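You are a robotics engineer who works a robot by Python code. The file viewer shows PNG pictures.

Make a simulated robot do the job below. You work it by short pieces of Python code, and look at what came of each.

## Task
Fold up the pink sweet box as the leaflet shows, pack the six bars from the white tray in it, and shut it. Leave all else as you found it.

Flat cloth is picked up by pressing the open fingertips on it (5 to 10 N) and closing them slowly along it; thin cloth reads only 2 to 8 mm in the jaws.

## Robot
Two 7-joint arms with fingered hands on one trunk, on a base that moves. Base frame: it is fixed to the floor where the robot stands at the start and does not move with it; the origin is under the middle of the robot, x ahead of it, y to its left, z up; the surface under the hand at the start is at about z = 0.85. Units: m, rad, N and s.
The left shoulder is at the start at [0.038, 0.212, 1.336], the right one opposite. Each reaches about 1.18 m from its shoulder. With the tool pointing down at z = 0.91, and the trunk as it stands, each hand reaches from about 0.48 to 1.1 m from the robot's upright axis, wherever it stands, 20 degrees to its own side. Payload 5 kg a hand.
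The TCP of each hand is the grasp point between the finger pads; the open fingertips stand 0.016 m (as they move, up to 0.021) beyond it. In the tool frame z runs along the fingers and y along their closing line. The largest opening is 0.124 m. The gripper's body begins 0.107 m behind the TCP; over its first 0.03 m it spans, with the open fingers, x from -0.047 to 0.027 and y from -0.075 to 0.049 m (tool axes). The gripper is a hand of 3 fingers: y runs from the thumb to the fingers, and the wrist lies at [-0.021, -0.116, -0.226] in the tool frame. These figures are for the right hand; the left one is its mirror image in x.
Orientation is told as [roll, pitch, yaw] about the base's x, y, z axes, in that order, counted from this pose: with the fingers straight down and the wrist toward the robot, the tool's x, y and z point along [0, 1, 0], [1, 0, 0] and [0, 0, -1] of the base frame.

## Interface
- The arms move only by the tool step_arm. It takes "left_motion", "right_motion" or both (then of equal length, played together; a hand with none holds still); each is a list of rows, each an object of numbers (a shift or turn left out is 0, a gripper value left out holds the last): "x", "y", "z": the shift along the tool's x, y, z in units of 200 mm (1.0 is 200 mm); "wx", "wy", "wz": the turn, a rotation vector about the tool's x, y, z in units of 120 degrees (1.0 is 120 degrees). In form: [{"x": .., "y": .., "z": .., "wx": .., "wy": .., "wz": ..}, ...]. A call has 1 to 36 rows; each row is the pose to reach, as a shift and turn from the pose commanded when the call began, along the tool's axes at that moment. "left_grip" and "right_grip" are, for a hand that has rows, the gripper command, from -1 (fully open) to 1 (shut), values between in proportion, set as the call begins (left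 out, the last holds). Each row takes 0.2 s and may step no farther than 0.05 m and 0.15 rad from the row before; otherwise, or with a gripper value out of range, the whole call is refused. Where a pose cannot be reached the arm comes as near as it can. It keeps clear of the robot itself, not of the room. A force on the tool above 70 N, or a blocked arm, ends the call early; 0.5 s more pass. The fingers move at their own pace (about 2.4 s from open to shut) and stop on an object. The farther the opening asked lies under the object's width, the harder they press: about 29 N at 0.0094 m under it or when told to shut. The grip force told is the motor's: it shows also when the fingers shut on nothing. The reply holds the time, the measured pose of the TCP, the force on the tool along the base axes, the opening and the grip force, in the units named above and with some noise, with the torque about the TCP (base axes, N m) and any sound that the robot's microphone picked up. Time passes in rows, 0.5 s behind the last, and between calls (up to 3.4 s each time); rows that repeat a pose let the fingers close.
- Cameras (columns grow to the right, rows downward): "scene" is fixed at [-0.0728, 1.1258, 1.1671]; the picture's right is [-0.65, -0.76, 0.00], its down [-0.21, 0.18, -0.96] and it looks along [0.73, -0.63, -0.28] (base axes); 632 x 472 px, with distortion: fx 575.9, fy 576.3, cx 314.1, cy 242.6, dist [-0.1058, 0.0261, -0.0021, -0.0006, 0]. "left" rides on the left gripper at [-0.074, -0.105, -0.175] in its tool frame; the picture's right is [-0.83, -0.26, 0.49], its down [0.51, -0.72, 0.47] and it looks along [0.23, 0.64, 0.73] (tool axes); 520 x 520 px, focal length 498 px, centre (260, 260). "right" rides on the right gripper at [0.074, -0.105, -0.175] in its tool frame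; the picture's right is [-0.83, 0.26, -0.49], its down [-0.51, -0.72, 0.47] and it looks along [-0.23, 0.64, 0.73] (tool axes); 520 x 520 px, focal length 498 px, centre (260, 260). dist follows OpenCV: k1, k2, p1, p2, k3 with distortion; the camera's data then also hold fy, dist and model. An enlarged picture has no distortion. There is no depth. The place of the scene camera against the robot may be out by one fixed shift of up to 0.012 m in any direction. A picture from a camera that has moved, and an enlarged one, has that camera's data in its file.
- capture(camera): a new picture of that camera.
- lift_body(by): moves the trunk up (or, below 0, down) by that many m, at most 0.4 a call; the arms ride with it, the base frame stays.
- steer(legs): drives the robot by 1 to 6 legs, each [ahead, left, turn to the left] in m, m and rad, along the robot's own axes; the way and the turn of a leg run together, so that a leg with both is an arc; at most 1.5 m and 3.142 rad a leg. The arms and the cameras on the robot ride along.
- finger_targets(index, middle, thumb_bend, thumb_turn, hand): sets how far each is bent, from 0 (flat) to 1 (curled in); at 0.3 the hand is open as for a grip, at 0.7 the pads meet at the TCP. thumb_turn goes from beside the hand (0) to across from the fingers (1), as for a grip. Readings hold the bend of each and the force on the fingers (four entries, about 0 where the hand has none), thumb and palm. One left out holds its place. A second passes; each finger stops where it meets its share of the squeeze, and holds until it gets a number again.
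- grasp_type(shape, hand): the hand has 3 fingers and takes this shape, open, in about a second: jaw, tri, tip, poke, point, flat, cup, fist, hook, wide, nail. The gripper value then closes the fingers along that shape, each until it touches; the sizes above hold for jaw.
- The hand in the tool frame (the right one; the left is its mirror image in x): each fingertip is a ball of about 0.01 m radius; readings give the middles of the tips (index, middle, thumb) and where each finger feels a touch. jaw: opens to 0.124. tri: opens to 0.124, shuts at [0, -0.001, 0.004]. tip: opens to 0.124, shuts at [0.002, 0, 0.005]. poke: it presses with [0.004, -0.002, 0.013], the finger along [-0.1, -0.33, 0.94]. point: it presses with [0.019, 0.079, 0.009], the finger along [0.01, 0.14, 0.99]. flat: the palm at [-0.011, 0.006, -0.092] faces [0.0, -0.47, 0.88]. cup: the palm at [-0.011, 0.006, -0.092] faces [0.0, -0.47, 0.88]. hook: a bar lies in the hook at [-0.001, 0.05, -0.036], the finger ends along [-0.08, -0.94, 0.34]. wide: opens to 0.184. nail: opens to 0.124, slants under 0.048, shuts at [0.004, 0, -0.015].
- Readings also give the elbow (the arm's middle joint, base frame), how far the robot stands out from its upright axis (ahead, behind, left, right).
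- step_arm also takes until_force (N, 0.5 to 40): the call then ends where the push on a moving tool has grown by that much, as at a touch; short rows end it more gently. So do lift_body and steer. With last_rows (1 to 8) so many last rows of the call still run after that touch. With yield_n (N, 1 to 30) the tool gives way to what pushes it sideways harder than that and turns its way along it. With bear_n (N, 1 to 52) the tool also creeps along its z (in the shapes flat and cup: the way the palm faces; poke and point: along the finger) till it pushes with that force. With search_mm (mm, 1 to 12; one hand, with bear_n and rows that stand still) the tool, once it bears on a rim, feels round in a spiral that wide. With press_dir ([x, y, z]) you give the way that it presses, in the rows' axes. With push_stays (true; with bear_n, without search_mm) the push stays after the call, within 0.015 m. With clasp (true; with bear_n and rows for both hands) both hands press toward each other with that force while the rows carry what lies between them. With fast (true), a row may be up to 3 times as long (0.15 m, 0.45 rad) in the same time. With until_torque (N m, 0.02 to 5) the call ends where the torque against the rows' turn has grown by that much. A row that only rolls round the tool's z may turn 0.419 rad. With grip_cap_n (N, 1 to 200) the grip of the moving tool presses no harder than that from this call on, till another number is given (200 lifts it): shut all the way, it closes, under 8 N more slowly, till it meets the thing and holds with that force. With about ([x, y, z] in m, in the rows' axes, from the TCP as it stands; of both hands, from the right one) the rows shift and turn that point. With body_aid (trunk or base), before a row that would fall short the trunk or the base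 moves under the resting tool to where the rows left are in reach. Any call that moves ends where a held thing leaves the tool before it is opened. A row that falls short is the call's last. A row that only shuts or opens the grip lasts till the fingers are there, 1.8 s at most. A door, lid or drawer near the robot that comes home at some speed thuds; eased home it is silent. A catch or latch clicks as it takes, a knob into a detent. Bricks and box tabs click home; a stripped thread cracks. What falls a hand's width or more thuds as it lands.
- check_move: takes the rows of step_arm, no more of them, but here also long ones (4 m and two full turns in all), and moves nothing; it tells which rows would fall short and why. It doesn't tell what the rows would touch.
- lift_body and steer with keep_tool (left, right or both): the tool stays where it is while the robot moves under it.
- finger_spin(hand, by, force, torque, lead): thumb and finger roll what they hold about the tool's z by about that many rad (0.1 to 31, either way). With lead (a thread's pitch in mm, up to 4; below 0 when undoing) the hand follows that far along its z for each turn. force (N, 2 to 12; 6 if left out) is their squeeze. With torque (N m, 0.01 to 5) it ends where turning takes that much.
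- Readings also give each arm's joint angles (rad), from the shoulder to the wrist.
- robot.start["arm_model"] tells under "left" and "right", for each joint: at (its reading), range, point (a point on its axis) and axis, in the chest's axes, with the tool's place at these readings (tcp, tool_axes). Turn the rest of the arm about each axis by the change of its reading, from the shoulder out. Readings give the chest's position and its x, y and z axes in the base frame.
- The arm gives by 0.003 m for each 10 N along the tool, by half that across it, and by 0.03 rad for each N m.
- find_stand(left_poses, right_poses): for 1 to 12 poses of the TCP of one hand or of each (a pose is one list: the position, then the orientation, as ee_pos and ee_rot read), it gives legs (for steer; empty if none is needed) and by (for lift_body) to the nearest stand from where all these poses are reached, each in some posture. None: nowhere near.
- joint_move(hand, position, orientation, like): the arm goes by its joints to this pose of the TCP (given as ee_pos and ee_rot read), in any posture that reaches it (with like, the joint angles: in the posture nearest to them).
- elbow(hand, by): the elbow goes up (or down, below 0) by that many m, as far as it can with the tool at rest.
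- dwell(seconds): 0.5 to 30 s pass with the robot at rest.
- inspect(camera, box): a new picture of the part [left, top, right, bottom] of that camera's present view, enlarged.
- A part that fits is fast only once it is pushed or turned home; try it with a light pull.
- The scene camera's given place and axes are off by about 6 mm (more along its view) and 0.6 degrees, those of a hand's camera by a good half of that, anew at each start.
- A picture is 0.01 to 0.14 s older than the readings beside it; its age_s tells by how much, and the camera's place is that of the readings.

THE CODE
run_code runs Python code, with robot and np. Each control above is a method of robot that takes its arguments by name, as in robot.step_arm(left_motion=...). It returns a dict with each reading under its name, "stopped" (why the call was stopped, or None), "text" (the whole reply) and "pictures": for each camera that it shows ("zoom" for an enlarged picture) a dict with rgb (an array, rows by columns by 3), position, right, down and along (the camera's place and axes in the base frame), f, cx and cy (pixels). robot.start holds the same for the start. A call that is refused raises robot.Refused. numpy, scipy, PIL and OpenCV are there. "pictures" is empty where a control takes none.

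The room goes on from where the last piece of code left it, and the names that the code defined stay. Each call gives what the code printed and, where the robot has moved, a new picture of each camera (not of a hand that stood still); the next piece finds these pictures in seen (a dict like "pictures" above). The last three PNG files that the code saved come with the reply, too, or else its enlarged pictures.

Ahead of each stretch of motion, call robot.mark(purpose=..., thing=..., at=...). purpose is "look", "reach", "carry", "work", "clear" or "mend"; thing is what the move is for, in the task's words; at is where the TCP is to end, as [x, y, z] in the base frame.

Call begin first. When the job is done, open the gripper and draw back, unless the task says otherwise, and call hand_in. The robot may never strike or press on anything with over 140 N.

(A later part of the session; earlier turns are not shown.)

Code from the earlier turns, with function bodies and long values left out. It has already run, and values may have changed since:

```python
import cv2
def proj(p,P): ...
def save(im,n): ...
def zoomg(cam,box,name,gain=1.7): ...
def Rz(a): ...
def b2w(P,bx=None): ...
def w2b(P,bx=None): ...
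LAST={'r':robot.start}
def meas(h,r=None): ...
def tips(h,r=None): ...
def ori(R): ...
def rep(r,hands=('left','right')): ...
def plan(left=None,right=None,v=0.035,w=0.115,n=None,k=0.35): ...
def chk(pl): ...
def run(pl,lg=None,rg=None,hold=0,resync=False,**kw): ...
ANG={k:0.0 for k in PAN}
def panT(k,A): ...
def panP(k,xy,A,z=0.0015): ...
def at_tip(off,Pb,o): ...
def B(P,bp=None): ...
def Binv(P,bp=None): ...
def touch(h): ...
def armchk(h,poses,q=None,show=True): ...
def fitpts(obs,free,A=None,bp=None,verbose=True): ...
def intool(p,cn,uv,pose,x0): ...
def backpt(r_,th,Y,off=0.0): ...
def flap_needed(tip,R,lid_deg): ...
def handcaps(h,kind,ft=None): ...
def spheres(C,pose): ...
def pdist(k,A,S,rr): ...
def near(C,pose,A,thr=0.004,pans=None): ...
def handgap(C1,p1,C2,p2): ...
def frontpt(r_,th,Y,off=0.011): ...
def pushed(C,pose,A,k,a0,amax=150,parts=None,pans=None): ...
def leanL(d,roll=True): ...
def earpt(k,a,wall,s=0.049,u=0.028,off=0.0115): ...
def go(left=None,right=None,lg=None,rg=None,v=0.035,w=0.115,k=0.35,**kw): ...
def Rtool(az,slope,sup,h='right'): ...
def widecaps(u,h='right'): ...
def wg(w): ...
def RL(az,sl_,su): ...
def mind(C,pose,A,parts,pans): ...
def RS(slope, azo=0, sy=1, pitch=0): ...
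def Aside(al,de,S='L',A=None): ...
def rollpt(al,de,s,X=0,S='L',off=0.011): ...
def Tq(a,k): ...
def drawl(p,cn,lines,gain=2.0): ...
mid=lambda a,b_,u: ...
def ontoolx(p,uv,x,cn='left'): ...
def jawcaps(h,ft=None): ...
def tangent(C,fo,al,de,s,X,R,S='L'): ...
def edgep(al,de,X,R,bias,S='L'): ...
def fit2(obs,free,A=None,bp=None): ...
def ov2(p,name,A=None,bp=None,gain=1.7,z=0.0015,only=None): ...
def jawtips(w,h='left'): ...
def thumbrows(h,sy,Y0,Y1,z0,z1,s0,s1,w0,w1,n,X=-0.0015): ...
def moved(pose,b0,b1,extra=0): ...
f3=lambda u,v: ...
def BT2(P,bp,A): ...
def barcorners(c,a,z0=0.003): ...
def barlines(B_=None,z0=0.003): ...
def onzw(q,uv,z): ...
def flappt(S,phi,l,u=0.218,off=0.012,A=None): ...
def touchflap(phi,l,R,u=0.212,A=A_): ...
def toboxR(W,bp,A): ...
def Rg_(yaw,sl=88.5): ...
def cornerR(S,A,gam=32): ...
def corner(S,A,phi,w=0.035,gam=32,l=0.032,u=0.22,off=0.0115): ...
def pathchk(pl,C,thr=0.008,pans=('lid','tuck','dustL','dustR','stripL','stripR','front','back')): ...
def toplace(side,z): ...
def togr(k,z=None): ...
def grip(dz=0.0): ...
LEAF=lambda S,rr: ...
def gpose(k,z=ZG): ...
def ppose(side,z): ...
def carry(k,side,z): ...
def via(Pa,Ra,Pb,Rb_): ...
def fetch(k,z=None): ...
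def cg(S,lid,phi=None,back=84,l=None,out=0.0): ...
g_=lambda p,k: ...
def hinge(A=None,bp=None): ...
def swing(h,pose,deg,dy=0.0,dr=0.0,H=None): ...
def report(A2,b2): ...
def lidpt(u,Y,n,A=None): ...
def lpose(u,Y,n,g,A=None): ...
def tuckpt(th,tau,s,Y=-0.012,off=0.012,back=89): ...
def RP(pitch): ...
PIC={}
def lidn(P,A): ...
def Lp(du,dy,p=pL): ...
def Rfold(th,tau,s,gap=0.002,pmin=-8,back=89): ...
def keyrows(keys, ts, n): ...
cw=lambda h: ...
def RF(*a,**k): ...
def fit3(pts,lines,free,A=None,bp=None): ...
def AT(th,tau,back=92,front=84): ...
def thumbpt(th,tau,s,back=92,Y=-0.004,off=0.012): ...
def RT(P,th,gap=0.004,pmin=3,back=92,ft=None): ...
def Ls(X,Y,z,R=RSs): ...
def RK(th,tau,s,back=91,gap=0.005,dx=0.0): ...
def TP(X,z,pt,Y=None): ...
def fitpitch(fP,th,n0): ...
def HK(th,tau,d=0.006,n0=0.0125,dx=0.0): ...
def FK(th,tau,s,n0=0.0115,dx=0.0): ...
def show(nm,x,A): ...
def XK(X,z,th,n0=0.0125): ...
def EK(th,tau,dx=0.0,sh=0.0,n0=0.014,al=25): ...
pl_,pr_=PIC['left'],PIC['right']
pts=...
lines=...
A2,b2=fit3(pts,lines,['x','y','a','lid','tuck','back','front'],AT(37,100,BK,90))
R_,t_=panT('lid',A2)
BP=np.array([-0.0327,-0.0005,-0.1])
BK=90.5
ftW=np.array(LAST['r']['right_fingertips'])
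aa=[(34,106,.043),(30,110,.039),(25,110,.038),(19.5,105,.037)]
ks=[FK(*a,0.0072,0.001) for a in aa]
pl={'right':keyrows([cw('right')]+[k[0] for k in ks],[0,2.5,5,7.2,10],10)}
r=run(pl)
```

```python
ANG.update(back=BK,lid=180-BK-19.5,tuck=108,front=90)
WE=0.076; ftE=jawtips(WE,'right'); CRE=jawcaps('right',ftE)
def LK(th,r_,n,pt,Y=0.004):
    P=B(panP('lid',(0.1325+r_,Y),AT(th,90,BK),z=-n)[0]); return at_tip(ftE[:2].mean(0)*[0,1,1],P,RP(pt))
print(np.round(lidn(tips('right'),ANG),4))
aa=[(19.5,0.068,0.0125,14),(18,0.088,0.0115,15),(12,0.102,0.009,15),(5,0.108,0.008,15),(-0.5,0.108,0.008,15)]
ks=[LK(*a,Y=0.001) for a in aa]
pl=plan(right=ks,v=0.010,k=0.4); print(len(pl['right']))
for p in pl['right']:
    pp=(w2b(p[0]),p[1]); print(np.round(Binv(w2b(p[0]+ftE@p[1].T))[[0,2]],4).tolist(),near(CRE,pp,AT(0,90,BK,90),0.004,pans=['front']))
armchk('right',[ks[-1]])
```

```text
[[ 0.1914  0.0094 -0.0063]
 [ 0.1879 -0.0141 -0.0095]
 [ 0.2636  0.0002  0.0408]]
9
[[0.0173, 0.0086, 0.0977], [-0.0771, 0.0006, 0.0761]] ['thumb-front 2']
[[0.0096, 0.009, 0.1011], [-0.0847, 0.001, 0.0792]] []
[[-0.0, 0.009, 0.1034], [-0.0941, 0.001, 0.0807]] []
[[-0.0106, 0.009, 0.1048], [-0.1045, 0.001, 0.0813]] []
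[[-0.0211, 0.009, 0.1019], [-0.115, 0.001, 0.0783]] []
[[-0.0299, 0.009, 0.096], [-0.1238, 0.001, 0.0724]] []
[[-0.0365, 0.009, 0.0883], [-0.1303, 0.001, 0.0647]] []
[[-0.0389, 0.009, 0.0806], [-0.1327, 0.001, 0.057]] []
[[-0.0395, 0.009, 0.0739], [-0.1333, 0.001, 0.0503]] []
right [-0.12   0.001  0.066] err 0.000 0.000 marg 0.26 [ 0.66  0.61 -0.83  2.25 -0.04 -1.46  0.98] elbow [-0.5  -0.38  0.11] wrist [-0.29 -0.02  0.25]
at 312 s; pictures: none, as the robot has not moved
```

```python
robot.mark(purpose="work",thing="lid of the pink sweet box (press it shut)",at=[float(x) for x in pl['right'][-1][0]])
r=go(right=ks,rg=wg(WE),v=0.010,k=0.4); rep(r,('left',)); print(touch('left'),touch('right')); print(Binv(tips('right')),r['right_fingertips'])
for c in ['left','right']:
    p=robot.capture(camera=c)['pictures'][c]; PIC[c]=p
    save(ov2(p,c,A=AT(0,90,BK,90),gain=1.6,only=['lid','front','stripL','sideL'],z=0),c+'_now.png')
```

```text
t 314.6 stopped: None | []
  right P [-0.1199  0.0015  0.0645] rpy [  0.1 -15.1   0.1] F [0.5 0.8 2.6] open 0.0749 gf 0.0 ff [1.0, 0.9, 0.1, 0.0, 0.0, 0.0] elbow [-0.5  -0.39  0.12]
   ["right joints allow a turn about the tool's z of: [1.745, -5.061]"]
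t 314.6 stopped: None | []
  left P [0.0574 0.041  0.0409] rpy [ -33.4    6.4 -101.9] F [-0.5  0.8 -0.5] open 0.0248 gf 0.0 ff [0.0, 0.1, 0.0, 0.0, 0.1, 0.1] elbow [-0.31  0.38  0.18]
None [[0.0125, 0.0468, 0.016], [-0.0128, 0.0451, 0.0163], None]
[[-0.0424  0.0097  0.071 ]
 [-0.0406 -0.0133  0.0734]
 [-0.1342  0.0013  0.0478]] [[0.0077, 0.045, 0.0054], [-0.0153, 0.0473, 0.0035], [-0.0004, -0.0497, 0.0039]]
at 315 s; pictures: scene, right, left_now.png, right_now.png
```

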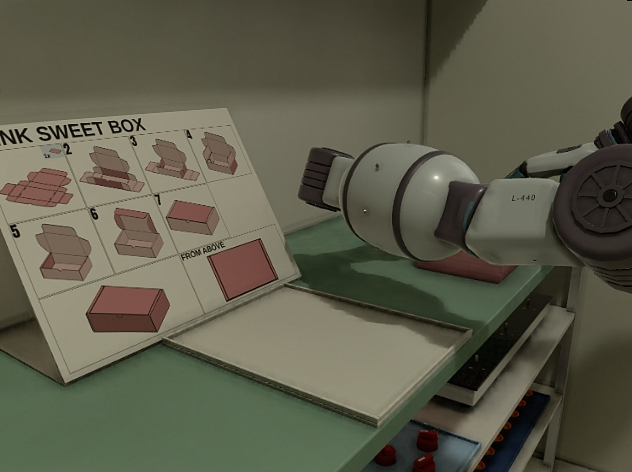

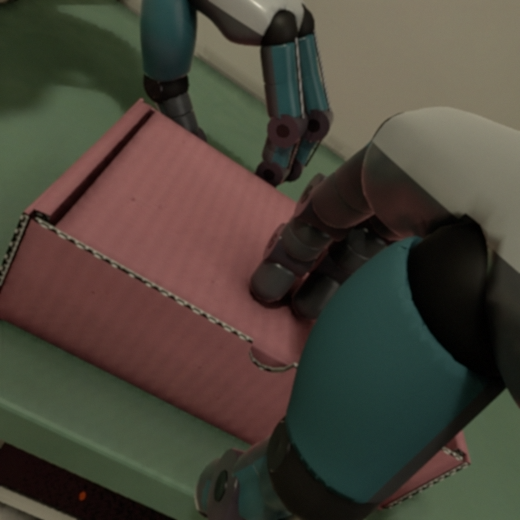

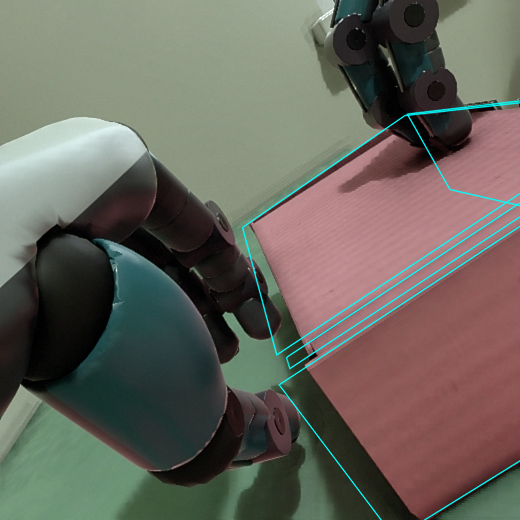

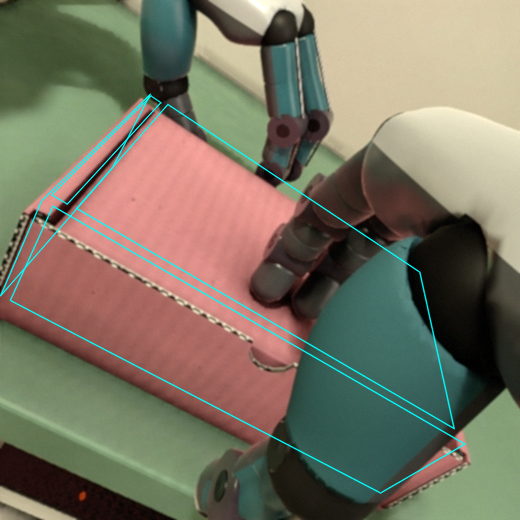

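```python
pl_,pr_=PIC['left'],PIC['right']
pts=[(pl_,'left','sideL',(0.0707,0.179),0,(305,368)),(pr_,'right','sideL',(0.0707,0.179),0,(141,99)),(pr_,'right','sideL',(-0.0707,0.179),0,(23,214)),(pr_,'right','sideR',(-0.0707,-0.179),0,(470,463))]
lines=[(pr_,'right','front',(-0.1325,0.1),(-0.1325,-0.1),0.0015,[(50,225),(150,283),(245,337)]),
(pr_,'right','base',(-0.0705,0.1),(-0.0705,-0.1),0,[(3,319),(240,440)]),
(pl_,'left','sideL',(0.0707,0.116),(0.0707,0.179),0,[(360,445),(414,517)])]
A2,b2=fit3(pts,lines,['x','y','a','front'],AT(-2,88,BK,90)); BP=b2; exb=Rz(np.radians(BP[2]))[:,0]; eyb=Rz(np.radians(BP[2]))[:,1]
ANG.update(lid=91,tuck=90,front=A2['front'])
corners=B(np.array([[x,y,z] for x in(-0.07,0.07) for y in(-0.117,0.117) for z in(0,0.066)]))
def viewof(h,pose):
    p=PIC[h]; P0,R0m=meas(h); Pn=b2w(pose[0]); D=pose[1]@R0m.T
    q=dict(p); q['position']=Pn+D@(np.array(p['position'])-P0)
    for k in('right','down','along'): q[k]=D@np.array(p[k])
    return np.round(proj(q,b2w(corners))).astype(int).tolist()
pRz=(np.array([-0.15,-0.11,0.25]),RP(0)); print(viewof('right',pRz))
pLz=(np.array([-0.11,0.17,0.25]),RS(72,35,1)); print(ori(pLz[1]),viewof('left',pLz))
pR0=cw('right'); pL0=cw('left'); up=np.array([0,0,1.])
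wr=[(pR0[0]+0.05*up,pR0[1]),pRz]
wl=[(pL0[0]+0.05*up+0.008*exb+0.004*eyb,pL0[1]),(pL0[0]+np.array([-0.02,0.05,0.13]),mid(pL0[1],pLz[1],0.3)),pLz]
armchk('right',wr); armchk('left',wl)
pl=plan(left=wl,right=wr,v=0.036); print(len(pl['left']))
for i in range(len(pl['left'])):
    a=(w2b(pl['left'][i][0]),pl['left'][i][1]); b_=(w2b(pl['right'][i][0]),pl['right'][i][1])
    Ca=jawcaps('left',jawtips(min(0.124,0.025+0.0105*(i+2)),'left')); Cb=jawcaps('right',jawtips(min(0.124,0.075+0.012*(i+2)),'right'))
    print(i,near(Ca,a,ANG,0.008),near(Cb,b_,ANG,0.008),handgap(Ca,a,Cb,b_),round(min(LEAF(B(S),rr) for S,rr in spheres(Ca,a).values()),3))
chk(pl)
```

```text
fit {'x': -42.2, 'y': 1.8, 'a': -0.2, 'front': 87.1} res mm [ 1.   0.3  0.6 -1.6  0.1 -2.1  0.6  0.3 -0.3  0.1  0.1  0.7  0.6 -0.9 -0.4]
[[135, 422], [162, 402], [-148, 286], [-159, 241], [192, 295], [220, 265], [-28, 170], [-22, 122]]
[-14.7 -10.5 -53.9] [[511, 263], [490, 215], [473, 499], [439, 456], [383, 275], [358, 236], [317, 467], [279, 431]]
right [-0.12   0.001  0.116] err 0.000 0.000 marg 0.21 [ 0.76  0.62 -0.84  2.31  0.05 -1.56  0.99] elbow [-0.47 -0.39  0.14] wrist [-0.29 -0.02  0.3 ]
right [-0.15 -0.11  0.25] err 0.000 0.000 marg 0.13 [ 1.4   1.05 -1.09  2.38  0.87 -1.56  1.2 ] elbow [-0.43 -0.53  0.38] wrist [-0.27 -0.13  0.48]
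left [0.063 0.045 0.091] err 0.000 0.000 marg 0.57 [ 1.14  0.26 -0.63  1.    1.85 -1.43 -1.43] elbow [-0.3   0.39  0.2 ] wrist [0.12 0.26 0.21]
left [0.035 0.091 0.171] err 0.000 0.000 marg 0.77 [ 1.07  0.46 -0.61  1.43  1.75 -1.24 -1.01] elbow [-0.34  0.48  0.2 ] wrist [0.05 0.3  0.31]
left [-0.11  0.17  0.25] err 0.000 0.000 marg 0.31 [ 0.99  0.91 -0.66  2.2   1.22 -1.02  0.03] elbow [-0.45  0.66  0.27] wrist [-0.2   0.33  0.43]
10
0 [] [] (0.083, 'index-middle') 0.083
1 [] [] (0.082, 'index-middle') 0.098
2 [] [] (0.078, 'index-index') 0.137
3 [] [] (0.074, 'index-index') 0.181
4 [] [] (0.077, 'index-index') 0.222
5 [] [] (0.087, 'index-index') 0.266
6 [] [] (0.106, 'index-index') 0.313
7 [] [] (0.131, 'index-index') 0.352
8 [] [] (0.161, 'index-index') 0.39
9 [] [] (0.19, 'index-palm') 0.393
CHECK every row is in reach
left fingertips at the last pose, as now bent (base frame): [[0.376, 0.393, 1.102], [0.393, 0.412, 1.102], [0.349, 0.428, 1.088]]
right fingertips at the last pose, as now bent (base frame): [[0.433, 0.152, 1.094], [0.442, 0.13, 1.095], [0.344, 0.121, 1.095]]
at 315 s; pictures: scene
```

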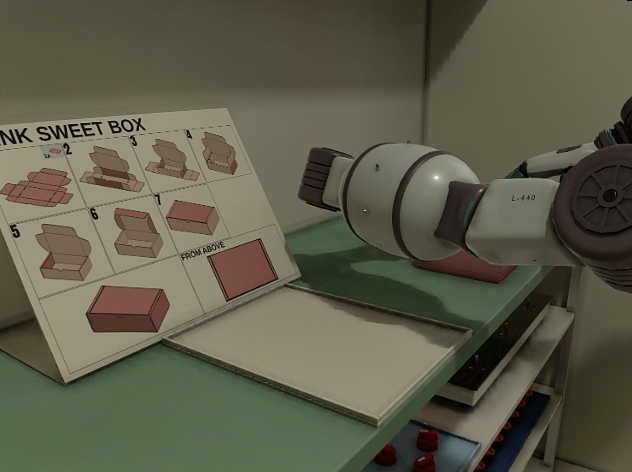

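```python
pRz=(np.array([-0.125,-0.025,0.235]),RP(6)); pLz=(np.array([-0.085,0.175,0.24]),RS(68,28,1))
print(viewof('right',pRz),viewof('left',pLz))
wr=[(pR0[0]+0.05*up,pR0[1]),pRz]
wl=[(pL0[0]+0.05*up+0.008*exb+0.004*eyb,pL0[1]),(pL0[0]+np.array([-0.02,0.05,0.13]),mid(pL0[1],pLz[1],0.3)),pLz]
armchk('right',[pRz]); armchk('left',[pLz])
pl=plan(left=wl,right=wr,v=0.033)
Ca=jawcaps('left',jawtips(0.124,'left')); Cb=jawcaps('right',jawtips(0.184,'right'))
g=min(handgap(Ca,(w2b(a[0]),a[1]),Cb,(w2b(b_[0]),b_[1])) for a,b_ in zip(pl['left'],pl['right'])); print(g,len(pl['left']))
assert g[0]>0.025
robot.mark(purpose="clear",thing="pink sweet box",at=[float(x) for x in pl['right'][-1][0]])
r=run(pl,lg=0.124,rg=0.124)
ps=zoomg('scene',[390,180,570,315],'z1.png',1.9)
```

```text
[[209, 521], [251, 502], [-80, 391], [-73, 350], [249, 375], [285, 347], [29, 256], [46, 211]] [[511, 274], [487, 224], [509, 512], [473, 460], [382, 298], [355, 257], [334, 497], [293, 455]]
right [-0.125 -0.025  0.235] err 0.000 0.000 marg 0.16 [ 1.42  0.84 -1.19  2.35  0.65 -1.65  1.31] elbow [-0.36 -0.47  0.35] wrist [-0.26 -0.05  0.45]
left [-0.085  0.175  0.24 ] err 0.000 0.000 marg 0.43 [ 0.9   0.83 -0.54  2.08  1.38 -1.02 -0.27] elbow [-0.45  0.63  0.23] wrist [-0.16  0.35  0.41]
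(0.042, 'index-index') 10
t 317.6 stopped: None | []
  left P [-0.0835  0.1729  0.2408] rpy [-19.3 -10.8 -60.2] F [-0.9  0.8 -0.5] open 0.1184 gf 0.1 ff [0.1, 0.0, 0.0, 0.1, 0.0, 0.0] elbow [-0.45  0.61  0.2 ]
  right P [-0.1258 -0.0227  0.233 ] rpy [-0.2 -6.1  0.1] F [ 0.  -0.4 -0.2] open 0.1837 gf 0.1 ff [0.0, 0.1, 0.0, 0.0, 0.0, 0.0] elbow [-0.4  -0.37  0.18]
   ["left joints allow a turn about the tool's z of: [3.142, -1.745]", "right joints allow a turn about the tool's z of: [0.175, -4.363]"]
at 318 s; pictures: scene, right, left, z1.png
```

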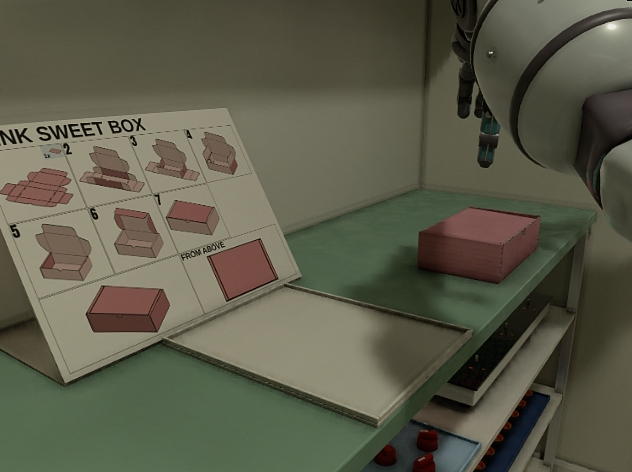

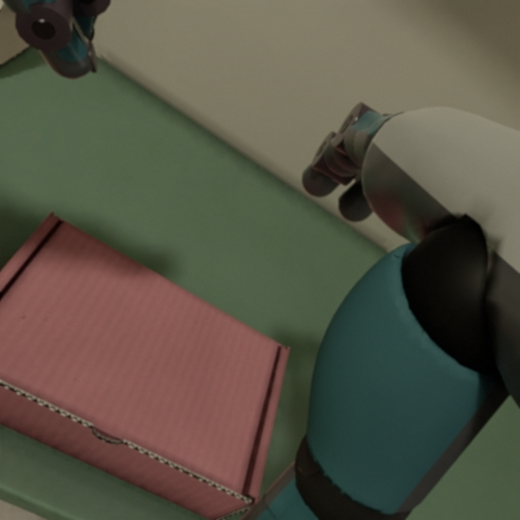

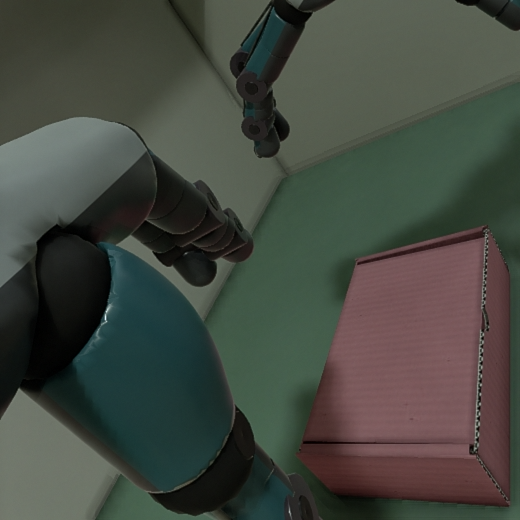

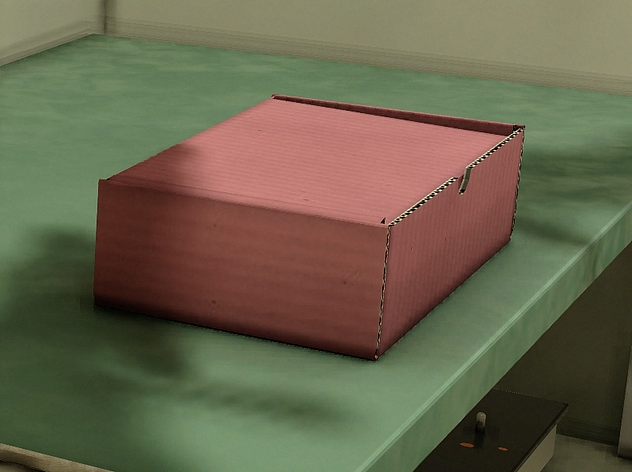

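```python
before=ps['rgb'].astype(float)
r=robot.dwell(seconds=10); print(r['clock'],r['stopped'],[l for l in r['text'].split('\n') if 'sound' in l.lower()])
ps2=zoomg('scene',[390,180,570,315],'z1.png',1.9); print('change',np.abs(cv2.GaussianBlur(ps2['rgb'].astype(float)-before,(5,5),0)).max())
pz=zoomg('left',[280,210,520,520],'z2.png',1.9)
s0=robot.start['pictures']['scene']['rgb']; s1=robot.capture(camera='scene')['pictures']['scene']['rgb']
save(np.hstack([np.clip(s0*1.4,0,255).astype(np.uint8),np.clip(s1*1.4,0,255).astype(np.uint8)]),'z3.png')
```

```text
327.6 None []
change 2.6875
at 328 s; pictures: scene, z1.png, z2.png, z3.png
```

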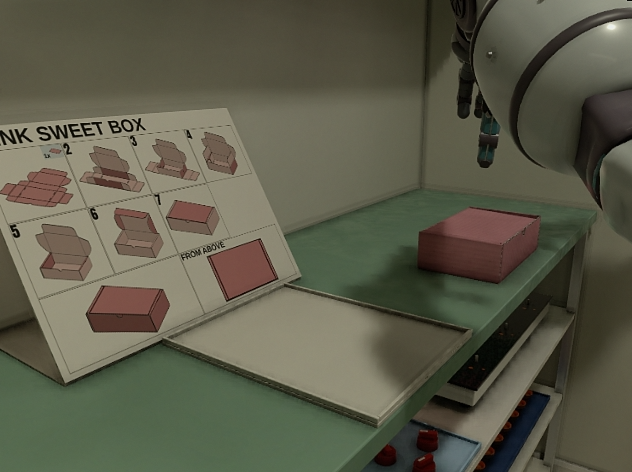

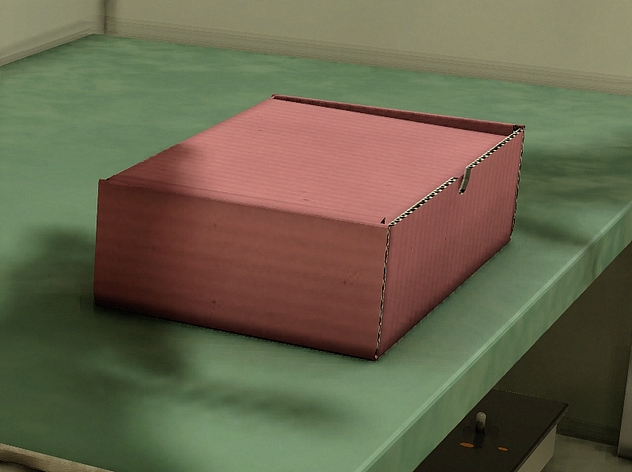

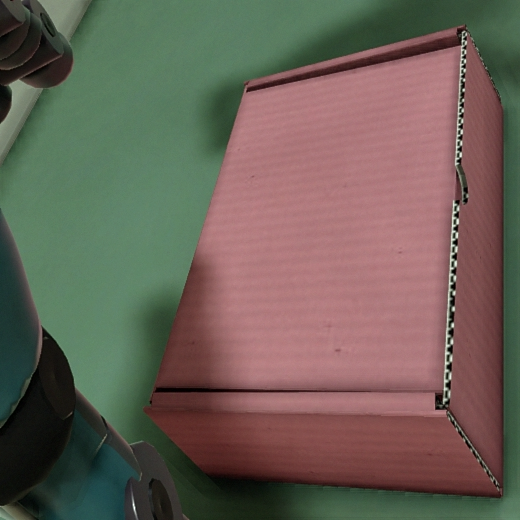

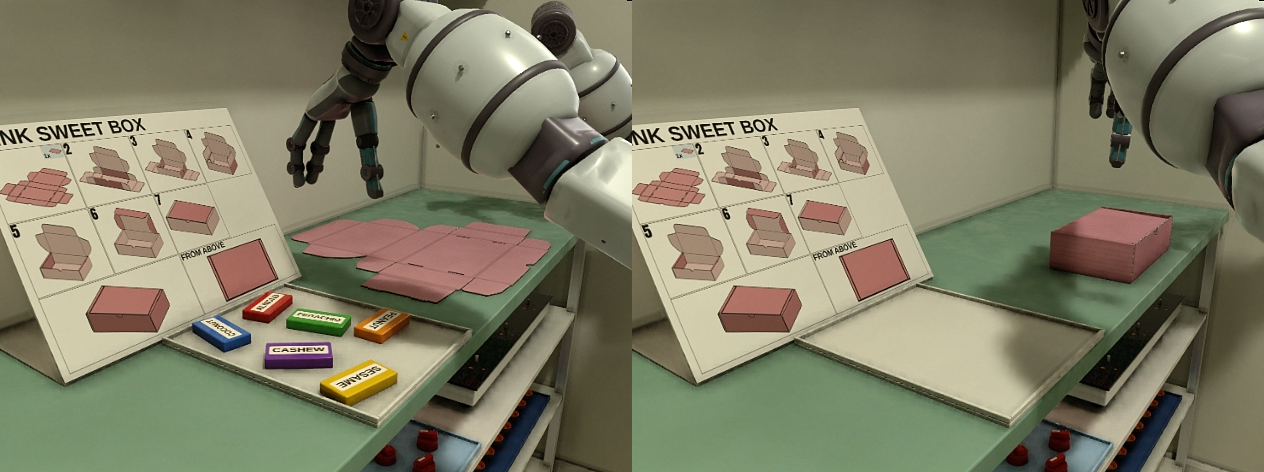

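Request:
hand_in()

```text
Handed in.
```

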